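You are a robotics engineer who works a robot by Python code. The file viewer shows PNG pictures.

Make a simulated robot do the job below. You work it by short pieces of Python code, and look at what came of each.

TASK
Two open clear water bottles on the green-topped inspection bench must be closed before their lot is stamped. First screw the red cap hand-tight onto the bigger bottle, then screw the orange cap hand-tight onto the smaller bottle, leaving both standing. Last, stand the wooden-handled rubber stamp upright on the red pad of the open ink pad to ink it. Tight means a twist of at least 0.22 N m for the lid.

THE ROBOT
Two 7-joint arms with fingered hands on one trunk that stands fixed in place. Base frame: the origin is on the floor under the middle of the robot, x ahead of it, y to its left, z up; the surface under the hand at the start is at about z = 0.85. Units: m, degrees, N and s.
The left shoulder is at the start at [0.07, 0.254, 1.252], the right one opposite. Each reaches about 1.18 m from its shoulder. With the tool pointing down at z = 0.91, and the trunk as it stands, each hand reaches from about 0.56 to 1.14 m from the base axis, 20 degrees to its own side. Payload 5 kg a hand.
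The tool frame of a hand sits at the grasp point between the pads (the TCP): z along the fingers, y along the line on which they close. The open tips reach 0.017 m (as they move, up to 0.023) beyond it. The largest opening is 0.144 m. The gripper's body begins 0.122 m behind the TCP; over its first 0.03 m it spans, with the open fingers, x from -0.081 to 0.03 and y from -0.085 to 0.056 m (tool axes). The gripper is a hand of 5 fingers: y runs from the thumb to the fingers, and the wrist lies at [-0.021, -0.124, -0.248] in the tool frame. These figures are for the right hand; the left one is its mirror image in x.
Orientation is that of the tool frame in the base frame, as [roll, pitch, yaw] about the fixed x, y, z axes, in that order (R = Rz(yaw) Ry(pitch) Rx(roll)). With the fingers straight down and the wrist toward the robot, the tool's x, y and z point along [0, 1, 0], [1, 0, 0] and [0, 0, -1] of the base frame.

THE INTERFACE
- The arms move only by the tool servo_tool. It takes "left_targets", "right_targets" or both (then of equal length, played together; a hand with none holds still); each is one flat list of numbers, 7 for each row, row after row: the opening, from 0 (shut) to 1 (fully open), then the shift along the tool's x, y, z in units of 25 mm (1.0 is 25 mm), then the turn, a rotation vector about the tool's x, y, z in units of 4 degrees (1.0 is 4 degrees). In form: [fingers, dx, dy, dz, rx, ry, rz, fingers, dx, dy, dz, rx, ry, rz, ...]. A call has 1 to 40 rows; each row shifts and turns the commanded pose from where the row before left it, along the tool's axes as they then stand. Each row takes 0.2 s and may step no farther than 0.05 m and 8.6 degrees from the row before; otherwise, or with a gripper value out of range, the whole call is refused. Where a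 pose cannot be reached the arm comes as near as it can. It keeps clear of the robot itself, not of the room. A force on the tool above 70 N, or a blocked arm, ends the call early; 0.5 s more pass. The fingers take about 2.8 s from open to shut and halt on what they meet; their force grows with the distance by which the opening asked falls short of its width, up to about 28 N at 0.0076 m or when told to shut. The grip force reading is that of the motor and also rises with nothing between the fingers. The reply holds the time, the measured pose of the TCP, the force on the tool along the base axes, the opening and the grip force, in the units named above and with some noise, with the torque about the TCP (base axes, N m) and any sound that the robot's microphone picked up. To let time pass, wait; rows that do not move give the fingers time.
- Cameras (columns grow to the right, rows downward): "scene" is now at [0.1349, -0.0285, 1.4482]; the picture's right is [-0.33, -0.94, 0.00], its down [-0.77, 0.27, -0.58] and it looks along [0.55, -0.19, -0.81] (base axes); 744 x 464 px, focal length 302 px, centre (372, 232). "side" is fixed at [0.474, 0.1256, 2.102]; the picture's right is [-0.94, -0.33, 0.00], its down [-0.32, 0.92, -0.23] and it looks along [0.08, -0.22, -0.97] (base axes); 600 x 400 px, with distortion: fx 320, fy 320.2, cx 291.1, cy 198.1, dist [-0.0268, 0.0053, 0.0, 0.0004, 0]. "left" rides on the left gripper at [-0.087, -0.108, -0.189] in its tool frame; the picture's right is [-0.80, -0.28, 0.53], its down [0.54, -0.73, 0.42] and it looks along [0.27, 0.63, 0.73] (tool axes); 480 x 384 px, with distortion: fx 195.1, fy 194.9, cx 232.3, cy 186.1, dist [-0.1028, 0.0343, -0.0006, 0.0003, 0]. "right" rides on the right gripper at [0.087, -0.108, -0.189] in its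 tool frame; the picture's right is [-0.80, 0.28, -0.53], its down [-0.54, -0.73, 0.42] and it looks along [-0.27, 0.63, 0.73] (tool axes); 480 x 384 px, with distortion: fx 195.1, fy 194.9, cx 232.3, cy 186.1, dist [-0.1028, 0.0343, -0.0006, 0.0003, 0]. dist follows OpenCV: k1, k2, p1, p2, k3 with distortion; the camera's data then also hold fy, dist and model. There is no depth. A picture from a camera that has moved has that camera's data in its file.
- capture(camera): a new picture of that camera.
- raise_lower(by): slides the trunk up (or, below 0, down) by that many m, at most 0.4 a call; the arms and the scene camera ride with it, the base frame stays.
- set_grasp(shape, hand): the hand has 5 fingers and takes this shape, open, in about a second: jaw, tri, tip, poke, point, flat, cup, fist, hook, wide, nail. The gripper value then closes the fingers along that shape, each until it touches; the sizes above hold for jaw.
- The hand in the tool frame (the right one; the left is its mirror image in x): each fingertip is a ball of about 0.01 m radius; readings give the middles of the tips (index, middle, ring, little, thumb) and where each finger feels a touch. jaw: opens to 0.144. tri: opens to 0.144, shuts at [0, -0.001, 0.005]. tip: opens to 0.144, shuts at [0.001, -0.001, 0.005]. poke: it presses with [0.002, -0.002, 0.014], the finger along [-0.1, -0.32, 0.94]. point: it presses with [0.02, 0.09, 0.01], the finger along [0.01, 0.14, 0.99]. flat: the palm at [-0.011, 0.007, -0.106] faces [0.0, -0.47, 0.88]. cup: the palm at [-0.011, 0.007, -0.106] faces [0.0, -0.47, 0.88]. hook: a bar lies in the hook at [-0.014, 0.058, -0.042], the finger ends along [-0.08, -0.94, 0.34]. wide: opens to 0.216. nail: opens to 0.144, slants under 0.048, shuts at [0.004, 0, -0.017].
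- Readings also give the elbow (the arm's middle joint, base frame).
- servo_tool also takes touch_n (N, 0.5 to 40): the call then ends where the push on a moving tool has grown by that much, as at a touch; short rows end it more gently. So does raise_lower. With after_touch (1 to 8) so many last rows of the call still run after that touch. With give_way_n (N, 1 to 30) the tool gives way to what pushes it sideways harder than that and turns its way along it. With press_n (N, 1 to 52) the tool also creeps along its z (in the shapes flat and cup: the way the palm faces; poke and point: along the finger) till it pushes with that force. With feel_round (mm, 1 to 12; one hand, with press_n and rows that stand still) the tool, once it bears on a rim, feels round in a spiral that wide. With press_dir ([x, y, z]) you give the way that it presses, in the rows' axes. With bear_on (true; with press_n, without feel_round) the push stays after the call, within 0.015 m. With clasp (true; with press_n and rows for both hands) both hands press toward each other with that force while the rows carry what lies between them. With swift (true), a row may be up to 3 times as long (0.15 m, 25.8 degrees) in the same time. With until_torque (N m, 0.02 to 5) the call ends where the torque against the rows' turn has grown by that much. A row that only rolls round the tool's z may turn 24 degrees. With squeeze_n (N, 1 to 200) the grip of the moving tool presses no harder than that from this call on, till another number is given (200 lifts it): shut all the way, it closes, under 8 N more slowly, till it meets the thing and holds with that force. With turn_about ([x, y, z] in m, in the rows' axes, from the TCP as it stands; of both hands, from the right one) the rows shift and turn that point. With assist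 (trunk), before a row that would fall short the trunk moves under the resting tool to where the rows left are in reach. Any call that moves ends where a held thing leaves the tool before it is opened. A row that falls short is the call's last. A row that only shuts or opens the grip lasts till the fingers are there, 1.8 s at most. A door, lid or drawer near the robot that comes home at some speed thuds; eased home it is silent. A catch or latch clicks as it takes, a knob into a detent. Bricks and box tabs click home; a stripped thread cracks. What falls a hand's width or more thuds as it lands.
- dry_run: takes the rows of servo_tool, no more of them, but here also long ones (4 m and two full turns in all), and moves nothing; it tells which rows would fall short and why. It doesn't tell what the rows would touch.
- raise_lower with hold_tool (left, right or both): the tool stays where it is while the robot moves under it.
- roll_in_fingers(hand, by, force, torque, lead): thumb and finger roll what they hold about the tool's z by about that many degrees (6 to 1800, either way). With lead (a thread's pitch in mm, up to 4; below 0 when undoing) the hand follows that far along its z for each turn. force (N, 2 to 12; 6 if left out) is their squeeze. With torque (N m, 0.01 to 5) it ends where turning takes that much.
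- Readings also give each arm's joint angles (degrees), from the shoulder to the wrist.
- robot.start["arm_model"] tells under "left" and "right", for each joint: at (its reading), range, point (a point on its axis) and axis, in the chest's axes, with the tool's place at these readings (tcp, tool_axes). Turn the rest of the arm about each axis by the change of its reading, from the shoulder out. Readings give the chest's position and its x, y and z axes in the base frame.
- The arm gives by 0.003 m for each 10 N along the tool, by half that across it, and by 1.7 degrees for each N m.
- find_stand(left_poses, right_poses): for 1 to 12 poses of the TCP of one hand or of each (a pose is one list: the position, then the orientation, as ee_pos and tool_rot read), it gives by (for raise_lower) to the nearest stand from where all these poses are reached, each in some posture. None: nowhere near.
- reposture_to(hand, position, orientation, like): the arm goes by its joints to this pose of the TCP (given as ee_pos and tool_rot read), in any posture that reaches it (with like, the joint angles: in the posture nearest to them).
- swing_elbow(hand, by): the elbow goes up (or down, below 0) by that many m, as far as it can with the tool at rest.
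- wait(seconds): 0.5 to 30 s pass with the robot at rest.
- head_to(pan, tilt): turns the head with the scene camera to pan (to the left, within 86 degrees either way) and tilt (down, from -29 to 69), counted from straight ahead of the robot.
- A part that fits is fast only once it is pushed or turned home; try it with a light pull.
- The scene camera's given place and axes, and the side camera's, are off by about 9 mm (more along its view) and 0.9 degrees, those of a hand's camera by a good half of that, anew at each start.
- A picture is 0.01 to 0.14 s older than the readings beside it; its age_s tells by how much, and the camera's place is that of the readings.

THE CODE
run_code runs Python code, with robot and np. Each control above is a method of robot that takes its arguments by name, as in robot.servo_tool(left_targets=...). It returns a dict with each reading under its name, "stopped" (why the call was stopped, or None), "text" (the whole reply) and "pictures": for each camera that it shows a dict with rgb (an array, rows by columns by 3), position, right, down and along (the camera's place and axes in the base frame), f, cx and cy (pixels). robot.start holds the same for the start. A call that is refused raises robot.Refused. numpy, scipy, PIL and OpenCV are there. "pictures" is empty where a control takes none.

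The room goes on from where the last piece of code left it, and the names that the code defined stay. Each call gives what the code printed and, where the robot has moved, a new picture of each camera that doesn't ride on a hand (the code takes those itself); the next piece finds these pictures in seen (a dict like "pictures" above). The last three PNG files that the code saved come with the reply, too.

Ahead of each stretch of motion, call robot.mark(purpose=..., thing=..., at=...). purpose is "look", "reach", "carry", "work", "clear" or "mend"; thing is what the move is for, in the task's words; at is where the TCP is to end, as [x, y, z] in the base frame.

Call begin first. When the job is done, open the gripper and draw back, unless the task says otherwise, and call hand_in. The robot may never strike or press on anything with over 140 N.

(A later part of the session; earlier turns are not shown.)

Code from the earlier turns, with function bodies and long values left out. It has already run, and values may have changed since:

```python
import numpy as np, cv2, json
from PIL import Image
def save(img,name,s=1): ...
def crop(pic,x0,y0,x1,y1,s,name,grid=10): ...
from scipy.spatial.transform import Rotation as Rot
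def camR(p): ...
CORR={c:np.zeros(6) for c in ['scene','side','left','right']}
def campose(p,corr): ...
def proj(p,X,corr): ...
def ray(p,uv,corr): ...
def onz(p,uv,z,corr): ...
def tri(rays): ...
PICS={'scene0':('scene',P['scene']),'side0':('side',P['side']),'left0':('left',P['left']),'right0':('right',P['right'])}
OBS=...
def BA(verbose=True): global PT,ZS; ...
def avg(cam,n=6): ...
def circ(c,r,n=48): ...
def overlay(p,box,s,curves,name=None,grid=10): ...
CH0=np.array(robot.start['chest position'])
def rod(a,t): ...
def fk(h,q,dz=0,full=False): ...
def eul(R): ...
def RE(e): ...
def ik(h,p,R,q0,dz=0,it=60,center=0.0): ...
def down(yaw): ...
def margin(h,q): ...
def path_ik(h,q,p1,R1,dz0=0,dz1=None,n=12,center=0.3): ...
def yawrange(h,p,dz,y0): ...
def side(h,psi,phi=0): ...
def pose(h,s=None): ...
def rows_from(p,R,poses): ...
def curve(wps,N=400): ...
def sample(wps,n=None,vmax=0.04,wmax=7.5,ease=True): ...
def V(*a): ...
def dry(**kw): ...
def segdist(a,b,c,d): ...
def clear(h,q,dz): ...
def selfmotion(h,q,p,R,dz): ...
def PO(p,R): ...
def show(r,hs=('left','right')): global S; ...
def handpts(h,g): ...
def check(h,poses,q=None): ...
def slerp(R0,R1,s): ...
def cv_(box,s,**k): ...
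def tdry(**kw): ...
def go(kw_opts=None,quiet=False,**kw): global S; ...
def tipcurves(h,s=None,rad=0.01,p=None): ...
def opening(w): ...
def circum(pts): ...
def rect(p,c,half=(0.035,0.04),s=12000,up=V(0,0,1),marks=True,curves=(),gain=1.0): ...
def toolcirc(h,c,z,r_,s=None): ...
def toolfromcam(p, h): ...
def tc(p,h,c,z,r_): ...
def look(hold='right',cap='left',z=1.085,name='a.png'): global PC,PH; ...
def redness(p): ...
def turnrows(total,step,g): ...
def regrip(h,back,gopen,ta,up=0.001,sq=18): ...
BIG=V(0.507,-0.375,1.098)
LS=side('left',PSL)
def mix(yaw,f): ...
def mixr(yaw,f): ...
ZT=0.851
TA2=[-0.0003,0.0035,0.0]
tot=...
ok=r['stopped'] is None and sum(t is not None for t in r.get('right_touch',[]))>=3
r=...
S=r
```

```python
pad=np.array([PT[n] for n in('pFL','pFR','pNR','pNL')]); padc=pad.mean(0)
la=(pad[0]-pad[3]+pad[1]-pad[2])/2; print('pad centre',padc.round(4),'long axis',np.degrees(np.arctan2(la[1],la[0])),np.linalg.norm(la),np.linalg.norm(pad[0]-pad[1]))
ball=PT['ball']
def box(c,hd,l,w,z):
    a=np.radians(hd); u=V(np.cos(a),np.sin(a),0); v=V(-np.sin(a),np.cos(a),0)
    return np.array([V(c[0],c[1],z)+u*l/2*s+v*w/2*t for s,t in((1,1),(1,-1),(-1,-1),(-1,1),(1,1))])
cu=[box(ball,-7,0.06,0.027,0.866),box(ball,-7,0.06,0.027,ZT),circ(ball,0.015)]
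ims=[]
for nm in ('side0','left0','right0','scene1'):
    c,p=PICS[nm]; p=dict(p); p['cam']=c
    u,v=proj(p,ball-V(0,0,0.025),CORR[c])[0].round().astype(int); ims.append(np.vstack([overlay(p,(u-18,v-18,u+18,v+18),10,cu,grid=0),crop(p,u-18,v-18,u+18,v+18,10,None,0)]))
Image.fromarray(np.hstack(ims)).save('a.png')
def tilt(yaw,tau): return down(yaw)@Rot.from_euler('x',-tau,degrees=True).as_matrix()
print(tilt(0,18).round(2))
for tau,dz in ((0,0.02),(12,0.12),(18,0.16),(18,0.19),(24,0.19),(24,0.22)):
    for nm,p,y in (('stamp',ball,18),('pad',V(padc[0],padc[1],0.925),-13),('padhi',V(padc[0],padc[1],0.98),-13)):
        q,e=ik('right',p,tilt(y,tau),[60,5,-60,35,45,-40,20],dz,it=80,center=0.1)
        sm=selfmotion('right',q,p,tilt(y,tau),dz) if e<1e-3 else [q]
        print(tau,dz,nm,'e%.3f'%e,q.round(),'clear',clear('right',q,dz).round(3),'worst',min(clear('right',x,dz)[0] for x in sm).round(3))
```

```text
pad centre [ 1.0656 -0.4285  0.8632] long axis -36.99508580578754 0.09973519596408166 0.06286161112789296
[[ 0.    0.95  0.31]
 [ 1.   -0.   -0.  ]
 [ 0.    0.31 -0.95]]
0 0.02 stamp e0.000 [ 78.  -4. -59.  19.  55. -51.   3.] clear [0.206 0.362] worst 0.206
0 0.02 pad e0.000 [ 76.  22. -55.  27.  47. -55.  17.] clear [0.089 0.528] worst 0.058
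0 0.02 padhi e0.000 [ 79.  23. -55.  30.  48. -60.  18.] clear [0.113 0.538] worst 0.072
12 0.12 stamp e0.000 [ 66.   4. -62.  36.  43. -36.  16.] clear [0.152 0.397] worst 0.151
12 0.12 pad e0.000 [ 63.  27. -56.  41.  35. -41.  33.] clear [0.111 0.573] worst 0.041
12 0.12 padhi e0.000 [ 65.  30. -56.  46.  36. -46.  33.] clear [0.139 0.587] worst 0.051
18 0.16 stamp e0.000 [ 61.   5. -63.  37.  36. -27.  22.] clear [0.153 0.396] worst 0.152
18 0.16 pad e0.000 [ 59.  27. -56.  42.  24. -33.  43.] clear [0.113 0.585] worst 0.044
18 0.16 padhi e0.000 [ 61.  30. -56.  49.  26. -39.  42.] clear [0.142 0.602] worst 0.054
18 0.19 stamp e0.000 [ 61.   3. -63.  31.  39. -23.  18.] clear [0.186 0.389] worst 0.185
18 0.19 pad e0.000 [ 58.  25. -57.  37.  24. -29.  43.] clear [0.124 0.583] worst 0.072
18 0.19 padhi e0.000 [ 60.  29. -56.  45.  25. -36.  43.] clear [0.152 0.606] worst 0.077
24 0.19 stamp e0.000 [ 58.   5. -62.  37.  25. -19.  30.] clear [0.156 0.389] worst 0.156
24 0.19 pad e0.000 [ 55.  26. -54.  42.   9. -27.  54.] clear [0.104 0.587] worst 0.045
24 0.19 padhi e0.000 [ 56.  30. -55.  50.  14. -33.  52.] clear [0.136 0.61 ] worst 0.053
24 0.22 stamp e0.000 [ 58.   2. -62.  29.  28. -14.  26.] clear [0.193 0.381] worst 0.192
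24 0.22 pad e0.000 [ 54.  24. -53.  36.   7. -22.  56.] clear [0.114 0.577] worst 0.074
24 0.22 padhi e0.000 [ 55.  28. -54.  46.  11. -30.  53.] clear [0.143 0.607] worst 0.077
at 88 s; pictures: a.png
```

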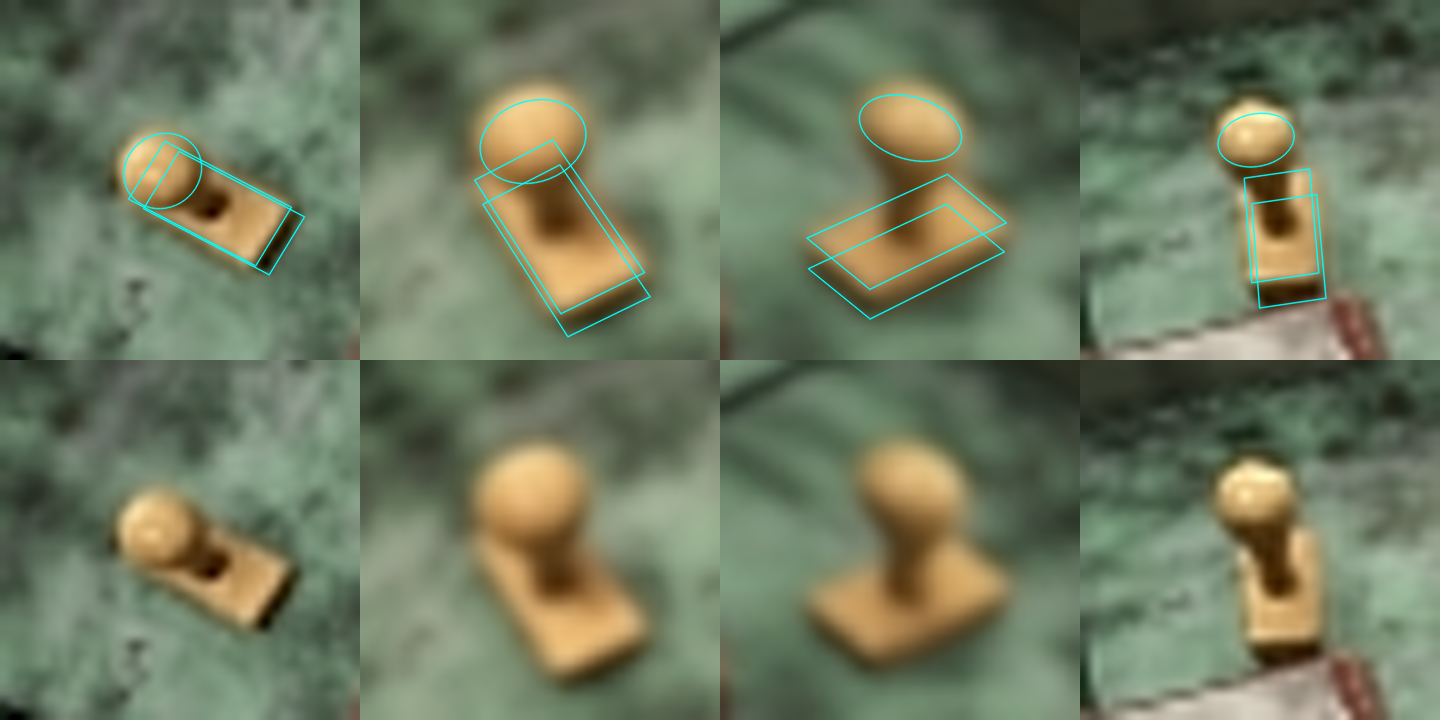

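```python
for tau,dz in ((12,0.17),(12,0.19),(18,0.21),(18,0.23),(24,0.24),(24,0.26),(30,0.27)):
    for nm,p,y in (('stamp',ball,15),('pad',V(padc[0],padc[1],0.925),-15)):
        q,e=ik('right',p,tilt(y,tau),[60,5,-60,35,45,-40,20],dz,it=100,center=0.1)
        sm=selfmotion('right',q,p,tilt(y,tau),dz) if e<1e-3 else [q]
        print(tau,dz,nm,'e%.3f'%e,q.round(),'elbow',fk('right',q,dz,True)[2][3].round(2),'clear',clear('right',q,dz)[0].round(3),'worst',min(clear('right',x,dz)[0] for x in sm).round(3))
        if nm=='pad' and dz in(0.21,0.24): print('     ',[(round(x[2]),fk('right',x,dz,True)[2][3].round(2).tolist(),round(float(clear('right',x,dz)[0]),2)) for x in sm[::max(1,len(sm)//8)]])
```

```text
12 0.17 stamp e0.000 [ 64.   0. -63.  27.  41. -31.  18.] elbow [ 0.5  -0.22  1.24] clear 0.204 worst 0.203
12 0.17 pad e0.000 [ 62.  23. -57.  33.  32. -36.  35.] elbow [ 0.47 -0.41  1.23] clear 0.131 worst 0.088
12 0.19 stamp e0.000 [ 65.  -2. -62.  21.  44. -27.  14.] elbow [ 0.5  -0.2   1.26] clear 0.235 worst 0.234
12 0.19 pad e0.000 [ 62.  22. -57.  29.  33. -33.  34.] elbow [ 0.47 -0.4   1.25] clear 0.142 worst 0.111
18 0.21 stamp e0.000 [ 61.   0. -64.  27.  33. -21.  25.] elbow [ 0.49 -0.22  1.25] clear 0.212 worst 0.211
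18 0.21 pad e0.000 [ 58.  23. -56.  33.  20. -28.  46.] elbow [ 0.46 -0.41  1.25] clear 0.131 worst 0.094
      [(145, [0.53, -0.28, 1.35], 0.23), (116, [0.52, -0.25, 1.32], 0.22), (79, [0.49, -0.24, 1.26], 0.18), (42, [0.47, -0.27, 1.22], 0.14), (5, [0.45, -0.33, 1.2], 0.1), (-33, [0.45, -0.38, 1.22], 0.11), (-71, [0.46, -0.42, 1.27], 0.15), (-109, [0.49, -0.42, 1.32], 0.19), (-147, [0.51, -0.38, 1.36], 0.22)]
18 0.23 stamp e0.000 [ 61.  -3. -63.  18.  39. -16.  18.] elbow [ 0.49 -0.19  1.27] clear 0.25 worst 0.25
18 0.23 pad e0.000 [ 58.  21. -56.  28.  20. -24.  46.] elbow [ 0.46 -0.39  1.26] clear 0.144 worst 0.118
24 0.24 stamp e0.000 [ 57.  -1. -61.  23.  17. -12.  36.] elbow [ 0.47 -0.21  1.26] clear 0.224 worst 0.224
24 0.24 pad e0.000 [ 54.  21. -52.  31.   1. -21.  60.] elbow [ 0.45 -0.39  1.25] clear 0.123 worst 0.097
      [(146, [0.52, -0.28, 1.35], 0.21), (121, [0.51, -0.25, 1.32], 0.2), (94, [0.49, -0.24, 1.29], 0.18), (63, [0.47, -0.25, 1.25], 0.15), (29, [0.45, -0.29, 1.22], 0.12), (-6, [0.44, -0.34, 1.21], 0.1), (-43, [0.44, -0.39, 1.24], 0.11), (-80, [0.46, -0.41, 1.28], 0.15), (-117, [0.48, -0.4, 1.33], 0.18)]
24 0.26 stamp e0.002 [ 60.  -7. -67.   9.  37.  -4.  22.] elbow [ 0.48 -0.17  1.29] clear 0.276 worst 0.276
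24 0.26 pad e0.000 [ 55.  18. -51.  23.  -3. -17.  62.] elbow [ 0.45 -0.37  1.27] clear 0.139 worst 0.125
30 0.27 stamp e0.004 [ 55.  -9. -19.   9. -21.   3.  32.] elbow [ 0.47 -0.17  1.29] clear 0.266 worst 0.266
30 0.27 pad e0.000 [ 51.  15. -35.  23. -39. -13.  82.] elbow [ 0.44 -0.36  1.26] clear 0.118 worst 0.114
at 88 s; pictures: none, as the robot has not moved
```

```python
pl,Rl=pose('left'); pr,Rr=pose('right')
TAU=15; YS=15; RST=tilt(YS,TAU); LOW=0.118
hov=ball-RST[:,2]*0.075+V(0,0,LOW)
wr=[(pr,Rr,0.36),(pr+V(0.003,0,0.045),down(4),0.42),(V(0.58,0.11,1.16),tilt(10,4),0.45),(V(0.85,0.035,1.15),tilt(14,11),0.45),(hov,RST,0.42)]
Rm=sample(wr,vmax=0.042)
Rr_=[(pr,Rr,0.25),(pr,Rr,0.33),(pr,Rr,0.36),(pr,Rr,0.36)]+Rm
wl=[(pl,Rl,0.9),(pl-LS[:,2]*0.075+V(0,0,0.003),LS,0.95),(V(0.445,0.28,1.03),LS,1.0),(V(0.44,0.31,1.11),LS,1.0)]
pre=[(pl,Rl,g) for g in (0.32,0.32,0.32,0.32,0.42,0.5,0.58,0.66,0.74,0.82,0.88,0.9)]
Lm=sample(wl,max(9,len(Rr_)-len(pre))); L=pre+Lm
while len(Rr_)<len(L): Rr_.append(Rr_[-1])
check('left',Lm[2:]); check('right',Rr_[6:],S['right_joint angles'])
t=tdry(left=L,right=Rr_); print(t,len(L))
if t==['every row is in reach']:
    robot.mark(purpose='clear',thing='orange cap and smaller bottle',at=[0.58,0.11,1.16])
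    k=9
    r=go(left=L,right=Rr_)
    PH=avg('left',4); a=rect(PH,V(0.47,0.144,0.97),half=(0.06,0.13),s=3500,curves=[circ([0.47,0.144,1.048],0.016),circ([0.47,0.144,ZT],0.03)]); Image.fromarray(a).save('a.png')
```

```text
left 9 {'big': 0.523, 'small': 0.048, 'table': 0.013}
right 17 {'big': 0.394, 'small': 0.057, 'table': 0.225}
   ik worst 0.000 [ 58.   7. -54.  48.  27. -40.  25.] elbow [ 0.48 -0.28  1.34] arm clear [0.19 0.32]
['every row is in reach'] 23
t 94.1 stopped None
left [0.4392, 0.3117, 1.1095] [-57.8, 89.8, -137.5] F [-0.7, 0.0, -0.3] M [0.0, 0.03, 0.0] w 0.1366 gf 0.1
   q [-37.3, 33.2, 11.0, 107.3, 142.7, -44.8, -24.7] elbow [-0.137, 0.5157, 1.2445]
   tips [[-0.0085, 0.0814, 0.0048], [0.0167, 0.0805, 0.0063], [0.0401, 0.0826, -0.0001], [0.0606, 0.0801, -0.0262], [0.0004, -0.0821, 0.0028]]
right [1.0326, -0.0251, 1.1053] [165.0, 0.0, 104.4] F [-0.1, -0.2, 0.3] M [0.01, 0.03, 0.04] w 0.0615 gf 0.0
   q [53.1, 5.3, -41.1, 51.7, 20.0, -43.6, 18.6] elbow [0.463, -0.2749, 1.3117]
   tips [[0.0118, 0.0407, 0.0065], [-0.0122, 0.0414, 0.006], [-0.0348, -0.01, -0.0787], [-0.0506, -0.0118, -0.0876], [-0.0004, -0.0416, 0.0039]]
{"left joints allow a turn about the tool's z of": [150.0, -210.0], "right joints allow a turn about the tool's z of": [70.0, -40.0], 'chest position': [0.0063, 0.0035, 1.5728]}
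left lateral axis [-0.892 -0.452  0.   ] view [ 0.452 -0.892  0.   ] dist 0.437
at 96 s; pictures: scene, side, a.png
```

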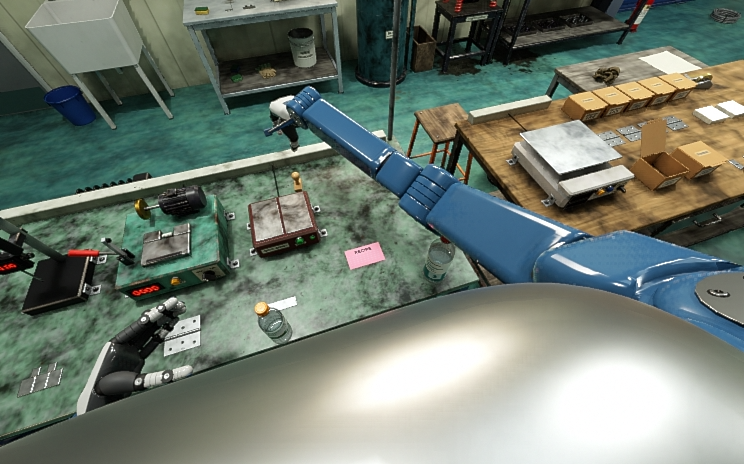

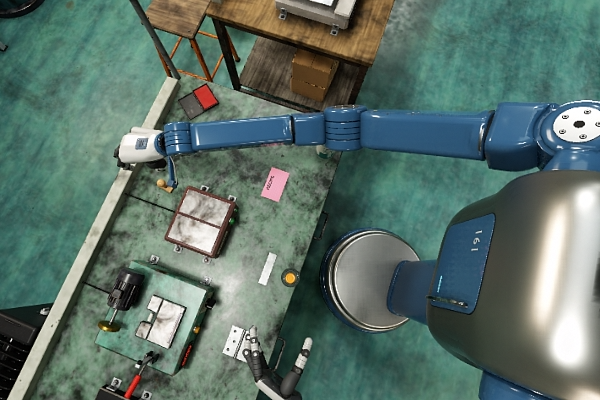

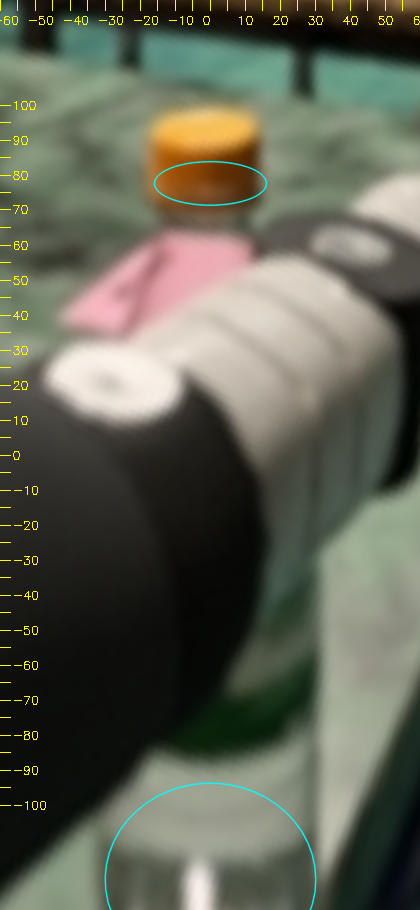

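```python
R10=avg('right',4)
robot.mark(purpose='reach',thing='rubber stamp',at=[1.055,-0.011,0.915])
r=robot.raise_lower(by=-LOW); show(r); DZ=0.2
R11=avg('right',6)
def sph(c,r_,p):
    v=c-p['position']; v/=np.linalg.norm(v); a=np.cross(v,[0.3,0.2,1]); a/=np.linalg.norm(a); b=np.cross(v,a); th=np.linspace(0,2*np.pi,33)[:,None]; return c+r_*(np.cos(th)*a+np.sin(th)*b)
ims=[]
for p in (R10,R11):
    u,v=proj(p,ball-V(0,0,0.025),CORR['right'])[0].round().astype(int)
    ims.append(overlay(p,(u-35,v-35,u+35,v+35),9,[box(ball,-7,0.06,0.027,0.866),sph(ball,0.0155,p)]))
Image.fromarray(np.hstack(ims)).save('a.png'); save(R11['rgb'],'b.png',2)
```

```text
t 101.5 stopped None
left [0.4388, 0.3111, 0.9925] [-45.7, 89.8, -125.4] F [0.1, 1.1, -0.2] M [-0.03, -0.01, 0.0] w 0.1366 gf 0.1
   q [-37.2, 33.1, 11.0, 107.1, 142.6, -44.9, -24.6] elbow [-0.1372, 0.5161, 1.1252]
   tips [[-0.0085, 0.0814, 0.0048], [0.0167, 0.0805, 0.0063], [0.0401, 0.0826, -0.0001], [0.0606, 0.0801, -0.0262], [0.0004, -0.0821, 0.0028]]
right [1.0328, -0.0244, 0.9879] [164.8, 0.0, 104.5] F [-0.6, -0.5, 0.1] M [0.01, -0.03, -0.01] w 0.0615 gf 0.1
   q [53.3, 5.6, -42.0, 51.7, 20.2, -43.3, 19.4] elbow [0.4601, -0.2781, 1.1967]
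   tips [[0.0118, 0.0407, 0.0065], [-0.0122, 0.0414, 0.006], [-0.0348, -0.01, -0.0787], [-0.0506, -0.0118, -0.0876], [-0.0004, -0.0416, 0.0039]]
{'chest position': [0.0058, 0.0021, 1.4561]}
at 104 s; pictures: scene, side, a.png, b.png
```

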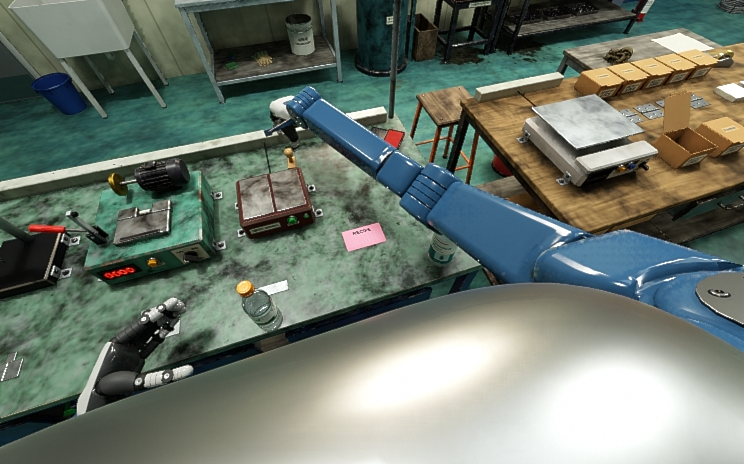

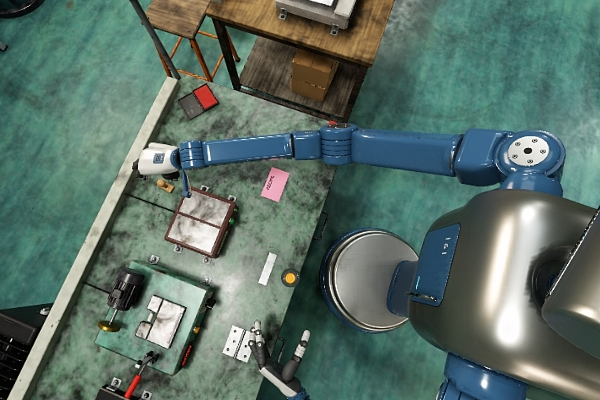

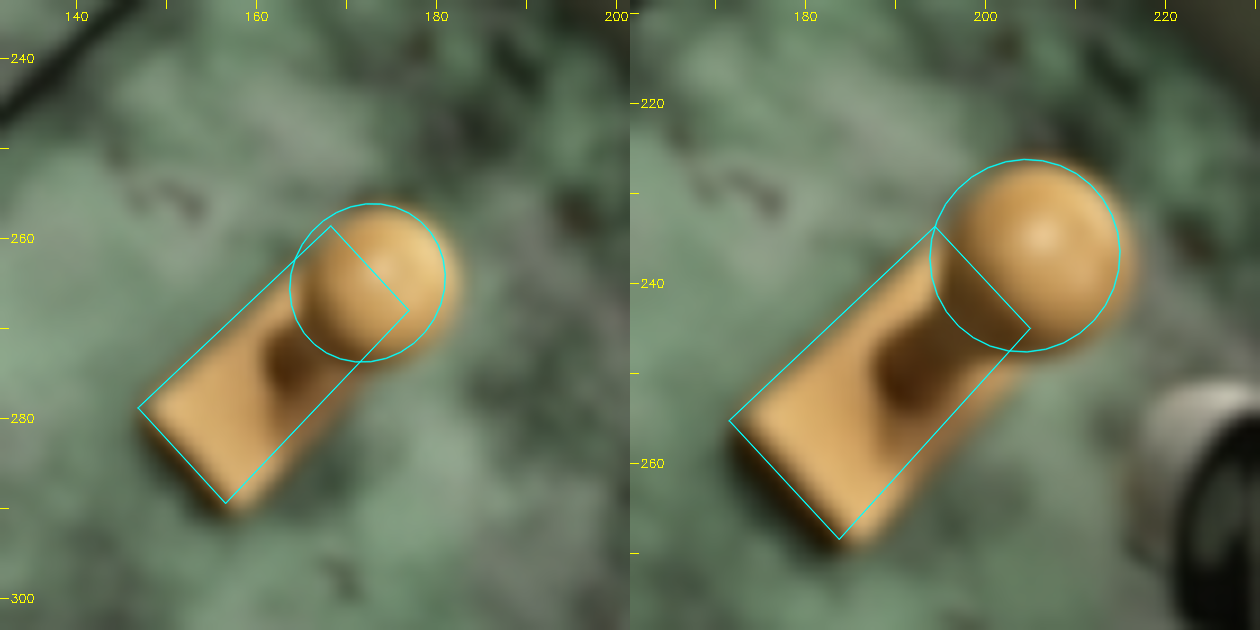

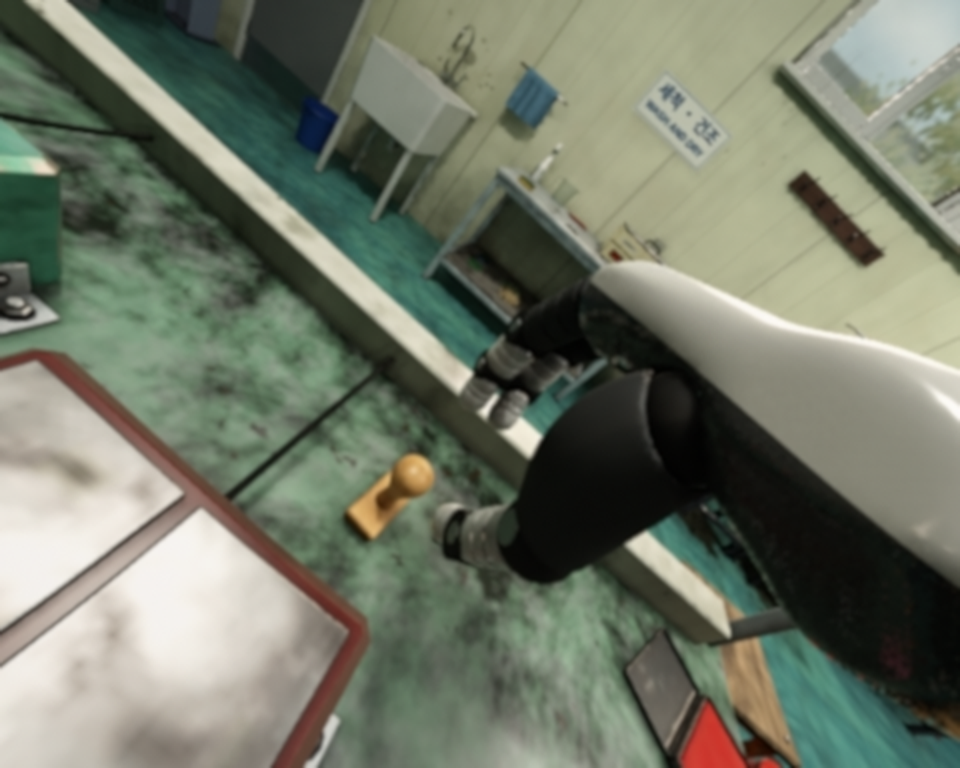

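```python
def cropuv(p,X,Y,xoff=0):
    u,v=proj(p,ball-V(0,0,0.025),CORR['right'])[0].round().astype(int); return (u-35+(X-xoff)/9-0.5,v-35+Y/9-0.5)
uv10=cropuv(R10,376,282); uv11=cropuv(R11,1036,256,630)
rays=[ray(R10,uv10,CORR['right']),ray(R11,uv11,CORR['right'])]+[ray(PICS[k][1],OBS[k]['ball'],CORR[PICS[k][0]]) for k in('right1','right0','scene0')]
b2=tri(rays); print(b2.round(4),onz(R11,uv11,0.914,CORR['right']).round(4),onz(R10,uv10,0.914,CORR['right']).round(4))
ball=onz(R11,uv11,0.914,CORR['right'])
pr,Rr=pose('right'); gS=ball-RST@V(0,0.002,0.003)
wr=[(pr,Rr,0.42),(gS-RST[:,2]*0.035,RST,0.42),(gS,RST,0.38)]
Rr_=sample(wr,7); Rr_+=[Rr_[-1]]
t=tdry(right=Rr_); print(t)
if t==['every row is in reach']:
    r=go(right=Rr_); print(gS)
    R12=avg('right',6)
    overlay(R12,(185,175,285,280),9,[sph(ball,0.016,R12)]+tipcurves('right',p=R12),'a.png')
    pr,Rr=pose('right'); print('ball in tool',(Rr.T@(ball-pr)).round(4))
```

```text
[ 1.054  -0.0118  0.915 ] [ 1.0562 -0.013   0.914 ] [ 1.056  -0.0127  0.914 ]
['every row is in reach']
t 108.9 stopped None
right [1.0541, -0.0137, 0.9163] [165.1, 0.0, 104.9] F [-0.7, -0.4, 0.2] M [0.07, -0.02, 0.01] w 0.0532 gf 0.1
   q [57.4, -0.6, -45.3, 30.9, 25.4, -29.5, 14.7] elbow [0.4771, -0.2228, 1.2233]
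   tips [[0.0127, 0.0372, 0.006], [-0.0115, 0.0369, 0.006], [-0.036, -0.0107, -0.0772], [-0.0526, -0.012, -0.0868], [0.0, -0.039, 0.0042]]
{"right joints allow a turn about the tool's z of": [40.0, 0.0], 'chest position': [0.0049, 0.0028, 1.4542]}
[ 1.05360994 -0.01369536  0.91638014]
ball in tool [0.0001 0.0016 0.0028]
at 111 s; pictures: scene, side, a.png
```

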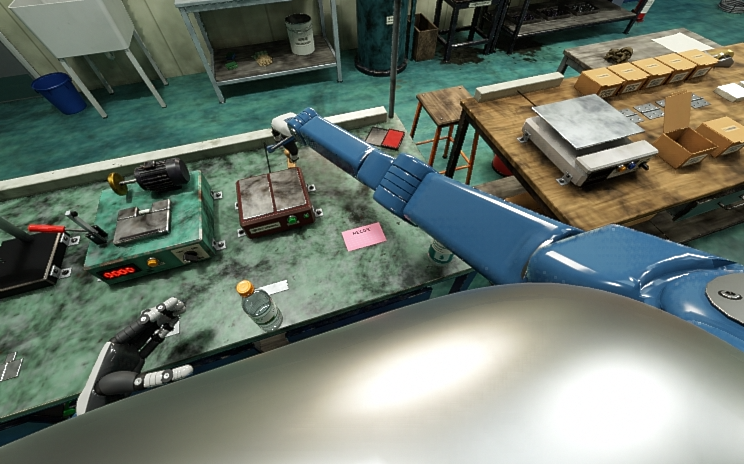

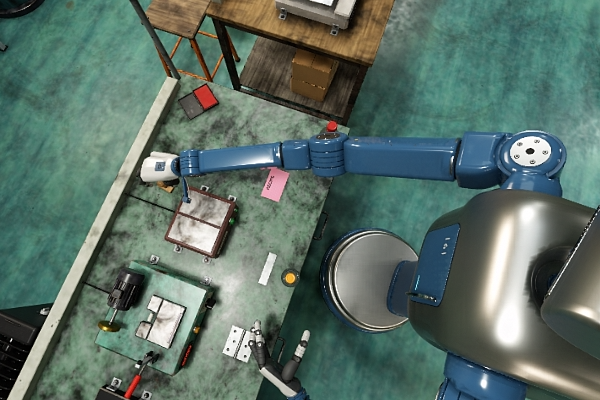

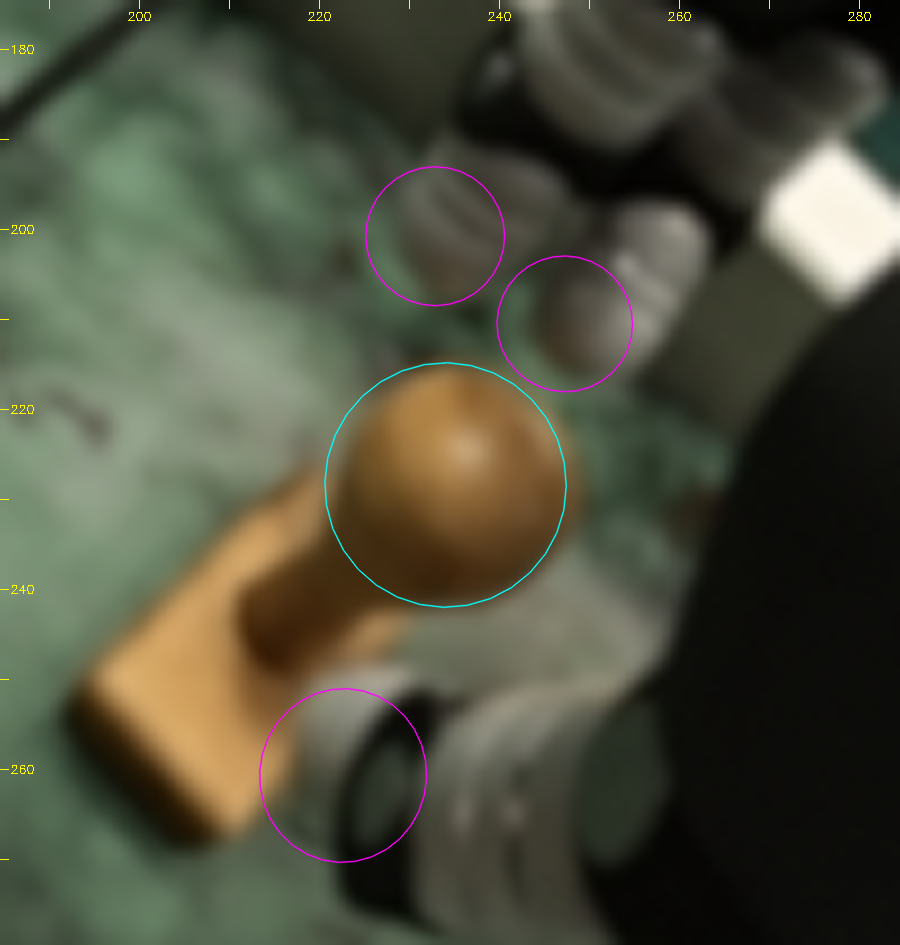

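```python
def renom(p,pp,R,dt=V(0,0,0)):
    q=dict(p); q['position']=pp+R@(V(0.087,-0.108,-0.189)+dt); return q
pr,Rr=pose('right'); print((Rr.T@(R12['position']-pr)).round(4))
q12=renom(R12,pr,Rr); q11=renom(R11,V(1.0328,-0.0244,0.9879),RE([164.8,0,104.5])); q10=renom(R10,V(1.0326,-0.0251,1.1053),RE([165,0,104.4]))
uv12=(185+453/9-0.5,175+487/9-0.5)
rays=[ray(q10,uv10,CORR['right']),ray(q11,uv11,CORR['right']),ray(q12,uv12,CORR['right'])]
b3=tri(rays); b4=tri(rays+[ray(PICS[k][1],OBS[k]['ball'],CORR[PICS[k][0]]) for k in('right1','scene0')])
for b in (b3,b4,onz(q12,uv12,0.914,CORR['right'])): print(b.round(4),(Rr.T@(b-pr)).round(4))
overlay(q12,(185,175,285,280),7,[sph(b4,0.016,q12),box(b4,-7,0.06,0.028,0.866)]+tipcurves('right',p=q12),'a.png')
```

```text
[ 0.0853 -0.1076 -0.1893]
[ 1.0564 -0.0133  0.9133] [-0.0002  0.0015  0.0035]
[ 1.0535 -0.0119  0.9156] [ 0.0019 -0.0003  0.0007]
[ 1.0556 -0.0125  0.914 ] [0.0008 0.0011 0.0027]
at 111 s; pictures: a.png
```

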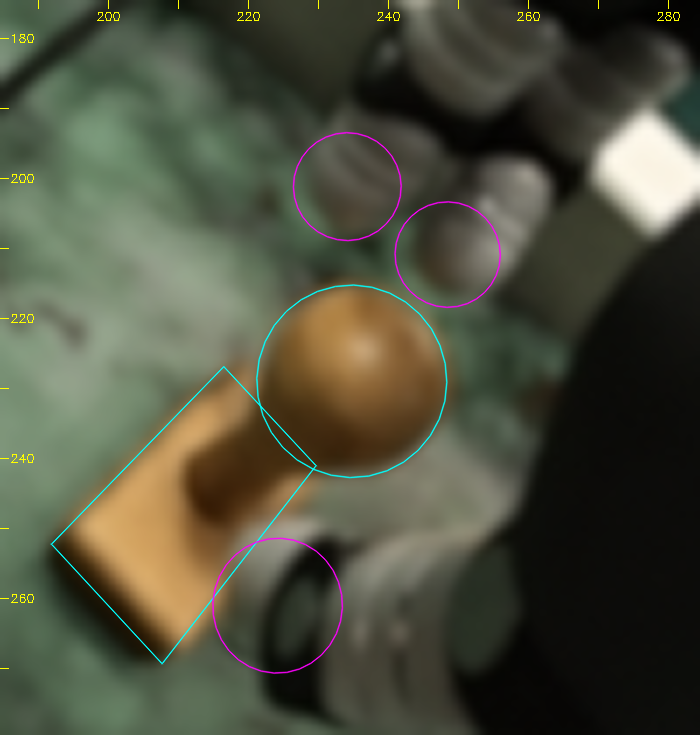

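```python
pr,Rr=pose('right'); p1=pr+Rr@V(0.0005,-0.001,0.0015)
Rr_=[(p1,Rr,g) for g in (0.33,0.29,0.26,0.235,0.21,0.18,0.13,0.05,0.0)]
r=go(dict(squeeze_n=12),right=Rr_)
R13=avg('right',6); pr,Rr=pose('right'); q13=renom(R13,pr,Rr)
overlay(q13,(185,175,285,280),7,[sph(ball,0.016,q13),box(ball,-7,0.06,0.028,0.866)],'a.png')
```

```text
t 116.9 stopped None
right [1.0526, -0.0135, 0.9157] [165.1, -0.1, 105.0] F [0.3, -0.5, 0.4] M [0.02, 0.01, 0.01] w 0.0293 gf 8.2
   q [57.4, -0.7, -45.3, 30.6, 25.6, -29.3, 14.5] elbow [0.48, -0.2238, 1.2242]
   tips [[0.0116, 0.0226, 0.0037], [-0.0119, 0.0231, 0.0047], [-0.0362, -0.0083, -0.0921], [-0.0521, -0.0082, -0.099], [0.0003, -0.0208, 0.0033]]
{'left_mean force': [-0.18, 0.0, 0.05], 'right_mean force': [0.0, 0.05, 0.06], 'right_touch': [[0.0069, 0.0156, 0.0052], [-0.0078, 0.0164, 0.0037], None, None, [0.0011, -0.0121, 0.0015]], "right joints allow a turn about the tool's z of": [40.0, 0.0], 'chest position': [0.0051, 0.0028, 1.4542]}
at 119 s; pictures: scene, side, a.png
```

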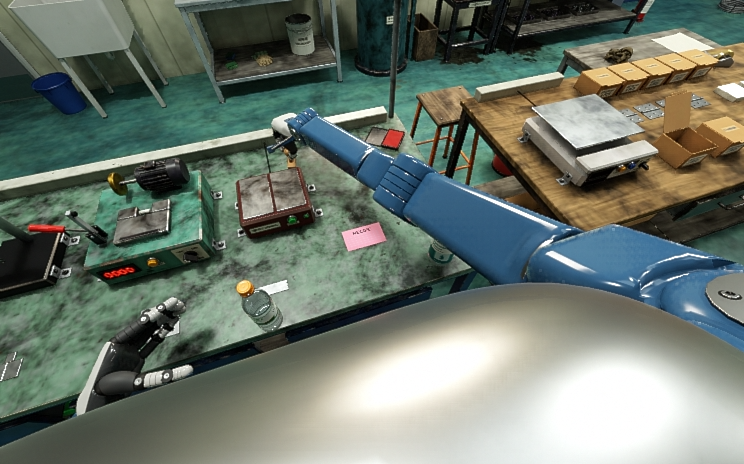

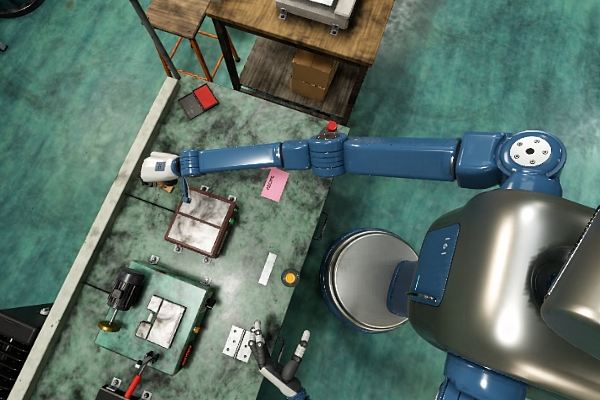

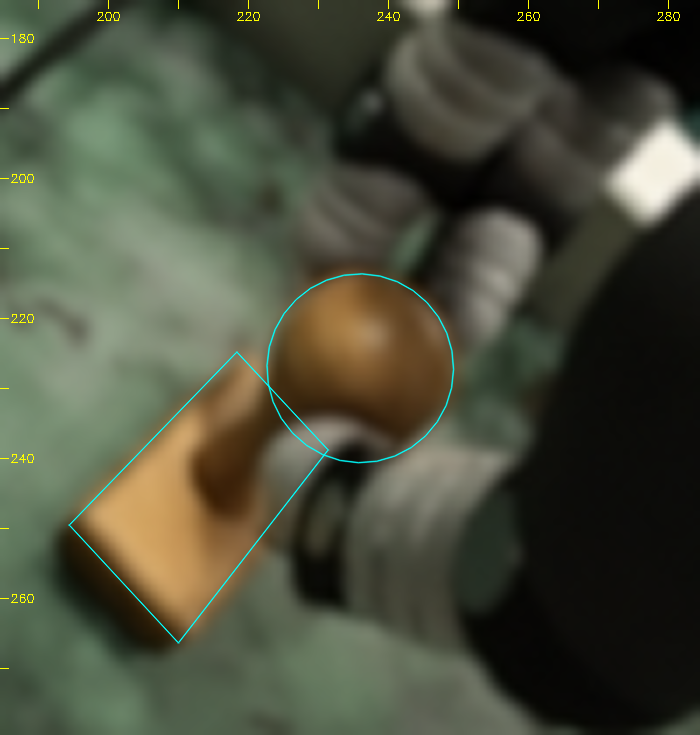

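```python
PL=avg('left',4)
q=np.array(S['right_joint angles']); pts=fk('right',q,S['chest position'][2]-CH0[2],True)[2]; print(pts.round(3),S['right_elbow'])
el=np.array(S['right_elbow'])
a=rect(PL,el,half=(0.25,0.2),s=2200,marks=False,curves=[np.array([pts[1],pts[2],el,pts[4],pts[5]])]+[np.array([el+V(-0.15,0,-d),el+V(0.2,0,-d)]) for d in(0.05,0.10)]+[circ(BIG,0.017)])
Image.fromarray(a).save('a.png')
pr,Rr=pose('right')
RPD=Rot.from_euler('z',-30,degrees=True).as_matrix()@Rr
bt=Rr.T@(ball-pr); SH=ball[2]-ZT
place=V(padc[0],padc[1],padc[2]+SH)-RPD@bt; print(place)
for lift in (0.045,):
    wr=[(pr,Rr,0),(pr+V(0,-0.006,0.03),Rr,0),(V(1.075,-0.22,pr[2]+0.055),slerp(Rr,RPD,0.5),0),(place+V(0.002,0.02,0.035),slerp(Rr,RPD,0.97),0),(place+V(0,0,0.022),RPD,0)]
    Rr_=sample(wr,vmax=0.04); qq=q.copy()
    for p,R,g in Rr_+[(place,RPD,0)]:
        qq,e=ik('right',p,R,qq,DZ,it=20); print(p.round(3),'e%.3f'%e,qq.round(),fk('right',qq,DZ,True)[2][3].round(3),clear('right',qq,DZ)[0].round(3),min(clear('right',x,DZ)[0] for x in selfmotion('right',qq,p,R,DZ)).round(3))
print(tdry(right=Rr_+[(place,RPD,0)]))
```

```text
[[ 0.07  -0.171  1.455]
 [ 0.07  -0.253  1.455]
 [ 0.188 -0.251  1.379]
 [ 0.477 -0.222  1.224]
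 [ 0.607 -0.192  1.174]
 [ 0.876 -0.083  1.127]
 [ 0.918 -0.071  1.093]] [0.48, -0.2238, 1.2242]
left lateral axis [-0.969 -0.248  0.   ] view [ 0.248 -0.969  0.   ] dist 0.738
[ 1.06218059 -0.42713689  0.92786332]
[ 1.053 -0.015  0.925] e0.000 [ 58.  -1. -45.  30.  26. -30.  14.] [ 0.48  -0.221  1.228] 0.203 0.202
[ 1.053 -0.026  0.95 ] e0.000 [ 58.   2. -45.  36.  26. -34.  15.] [ 0.479 -0.243  1.223] 0.184 0.183
[ 1.058 -0.063  0.96 ] e0.000 [ 57.   5. -44.  39.  25. -36.  17.] [ 0.477 -0.267  1.22 ] 0.166 0.166
[ 1.064 -0.102  0.965] e0.000 [ 57.   7. -43.  41.  24. -37.  19.] [ 0.476 -0.285  1.219] 0.153 0.153
[ 1.069 -0.14   0.968] e0.000 [ 57.   9. -43.  41.  23. -38.  21.] [ 0.474 -0.302  1.219] 0.144 0.143
[ 1.073 -0.179  0.97 ] e0.000 [ 57.  11. -42.  42.  21. -38.  23.] [ 0.472 -0.317  1.22 ] 0.136 0.135
[ 1.075 -0.218  0.971] e0.000 [ 56.  13. -41.  42.  20. -39.  25.] [ 0.47  -0.332  1.22 ] 0.129 0.126
[ 1.074 -0.257  0.97 ] e0.000 [ 56.  15. -40.  42.  19. -39.  27.] [ 0.465 -0.349  1.219] 0.122 0.116
[ 1.073 -0.296  0.97 ] e0.000 [ 56.  16. -39.  43.  18. -40.  29.] [ 0.461 -0.364  1.218] 0.117 0.108
[ 1.07  -0.334  0.968] e0.000 [ 55.  18. -38.  43.  17. -40.  30.] [ 0.457 -0.378  1.218] 0.115 0.101
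[ 1.067 -0.373  0.966] e0.000 [ 55.  20. -37.  42.  16. -40.  32.] [ 0.453 -0.391  1.219] 0.115 0.096
[ 1.064 -0.405  0.963] e0.000 [ 55.  21. -37.  41.  16. -39.  32.] [ 0.45  -0.401  1.221] 0.118 0.094
[ 1.063 -0.422  0.954] e0.000 [ 55.  21. -37.  39.  17. -38.  32.] [ 0.45  -0.403  1.222] 0.118 0.094
[ 1.062 -0.427  0.95 ] e0.000 [ 55.  21. -37.  38.  17. -37.  32.] [ 0.45  -0.403  1.222] 0.118 0.093
[ 1.062 -0.427  0.928] e0.000 [ 55.  20. -37.  34.  17. -34.  31.] [ 0.454 -0.392  1.222] 0.112 0.094
['every row is in reach']
at 125 s; pictures: scene, side, a.png
```

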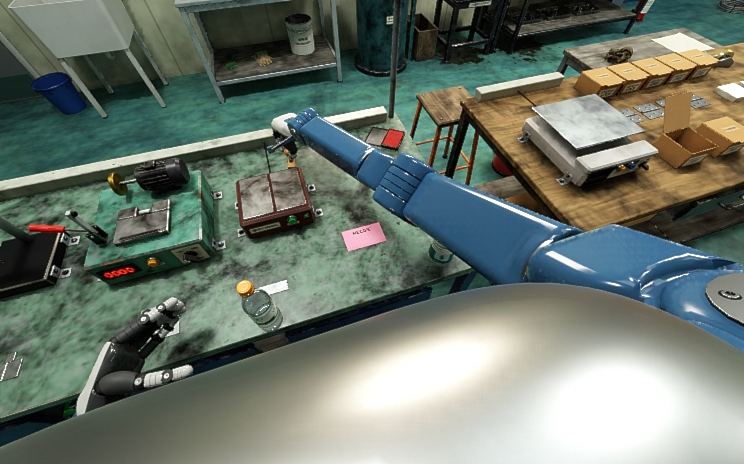

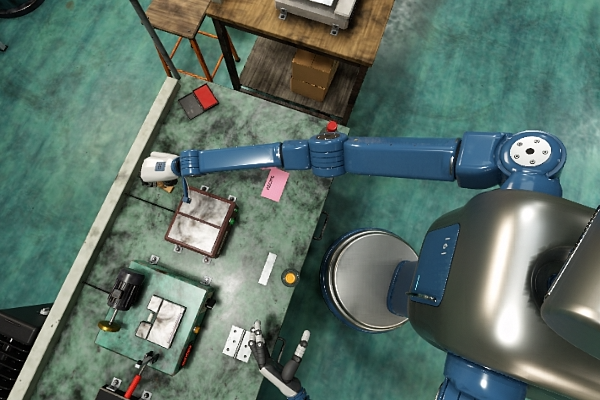

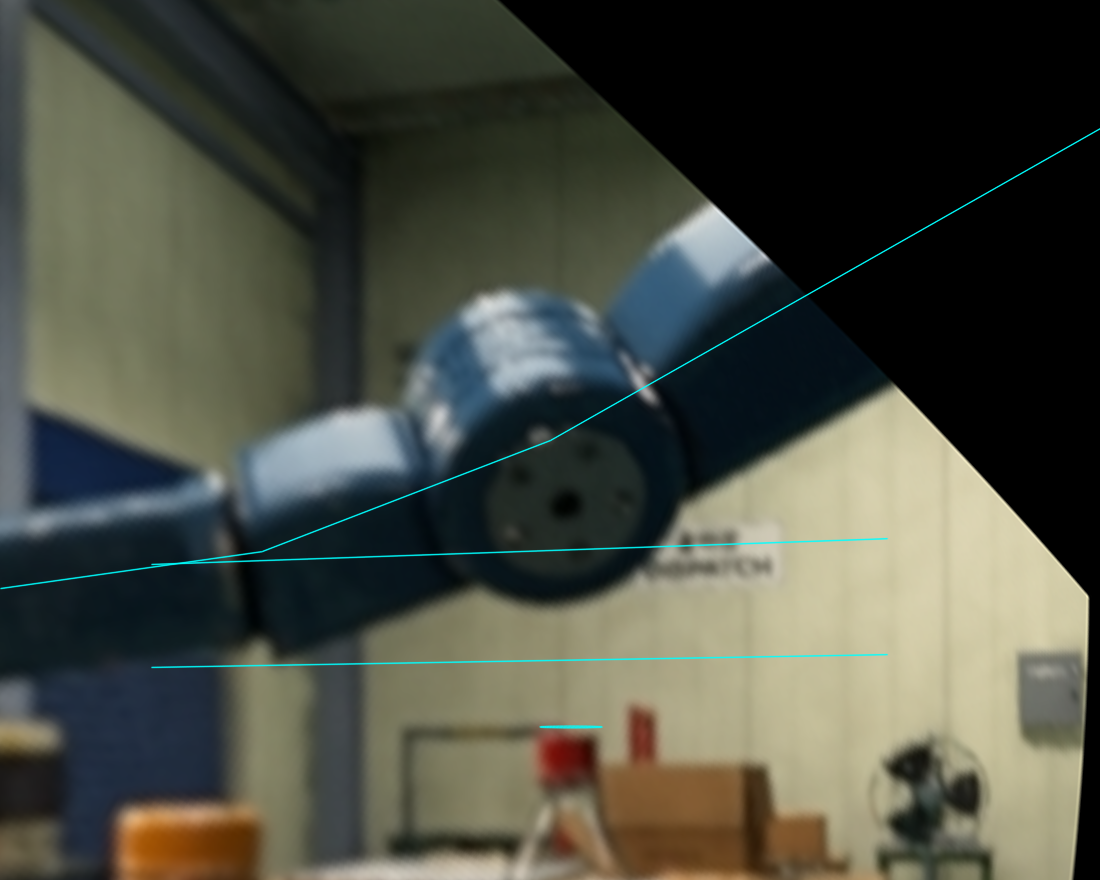

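```python
robot.mark(purpose='carry',thing='rubber stamp',at=[1.062,-0.427,0.928])
r=robot.raise_lower(by=0.022); S=r; DZ=0.222
pr,Rr=pose('right'); print(pr,r['right_touch'],r['right_elbow'])
wr=[(pr,Rr,0),(pr+V(0.006,-0.04,0.018),slerp(Rr,RPD,0.08),0),(V(1.077,-0.22,0.968),slerp(Rr,RPD,0.5),0),(place+V(0.002,0.02,0.033),slerp(Rr,RPD,0.97),0),(place+V(0,0,0.022),RPD,0)]
Rr_=sample(wr,vmax=0.038); Rr_+=[Rr_[-1]]
t=tdry(right=Rr_+[(place-V(0,0,0.004),RPD,0)]); print(t)
if t==['every row is in reach'] and sum(x is not None for x in r['right_touch'])>=3:
    r=go(right=Rr_)
    R14=avg('right',6); pr,Rr=pose('right'); q14=renom(R14,pr,Rr); bn=pr+Rr@bt
    cu=[sph(bn,0.016,q14),box(bn,-37,0.06,0.028,bn[2]-SH+0.015),(np.vstack([pad,pad[:1]]),(255,255,0)),(box(bn,-37,0.06,0.028,padc[2]),(0,255,0))]
    overlay(q14,(150,180,290,320),7,cu,'a.png')
    PL=avg('left',4); Image.fromarray(rect(PL,BIG+V(0,0,0.05),half=(0.2,0.15),s=2200)).save('b.png')
```

```text
[ 1.0538 -0.0128  0.9373] [[0.0068, 0.0156, 0.005], [-0.0078, 0.0149, 0.005], None, None, [0.0, -0.0129, 0.003]] [0.4791, -0.2236, 1.247]
['every row is in reach']
t 130.8 stopped None
right [1.0596, -0.4265, 0.9497] [165.2, 0.1, 75.1] F [0.4, -0.3, -0.2] M [-0.02, 0.03, -0.02] w 0.0244 gf 11.4
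   q [53.9, 21.4, -37.6, 38.4, 16.1, -35.7, 33.2] elbow [0.4459, -0.4038, 1.2354]
   tips [[0.0126, 0.0228, 0.0048], [-0.0131, 0.0216, 0.0056], [-0.0356, -0.0064, -0.0925], [-0.0523, -0.0064, -0.0995], [0.0004, -0.0221, 0.0041]]
{'right_touch': [[0.0063, 0.0159, 0.0056], [-0.008, 0.0146, 0.0049], None, None, [0.0011, -0.0128, 0.0032]], "right joints allow a turn about the tool's z of": [40.0, -10.0], 'chest position': [0.0063, 0.0022, 1.4778]}
left lateral axis [-0.972 -0.236  0.   ] view [ 0.236 -0.972  0.   ] dist 0.878
at 135 s; pictures: scene, side, a.png, b.png
```

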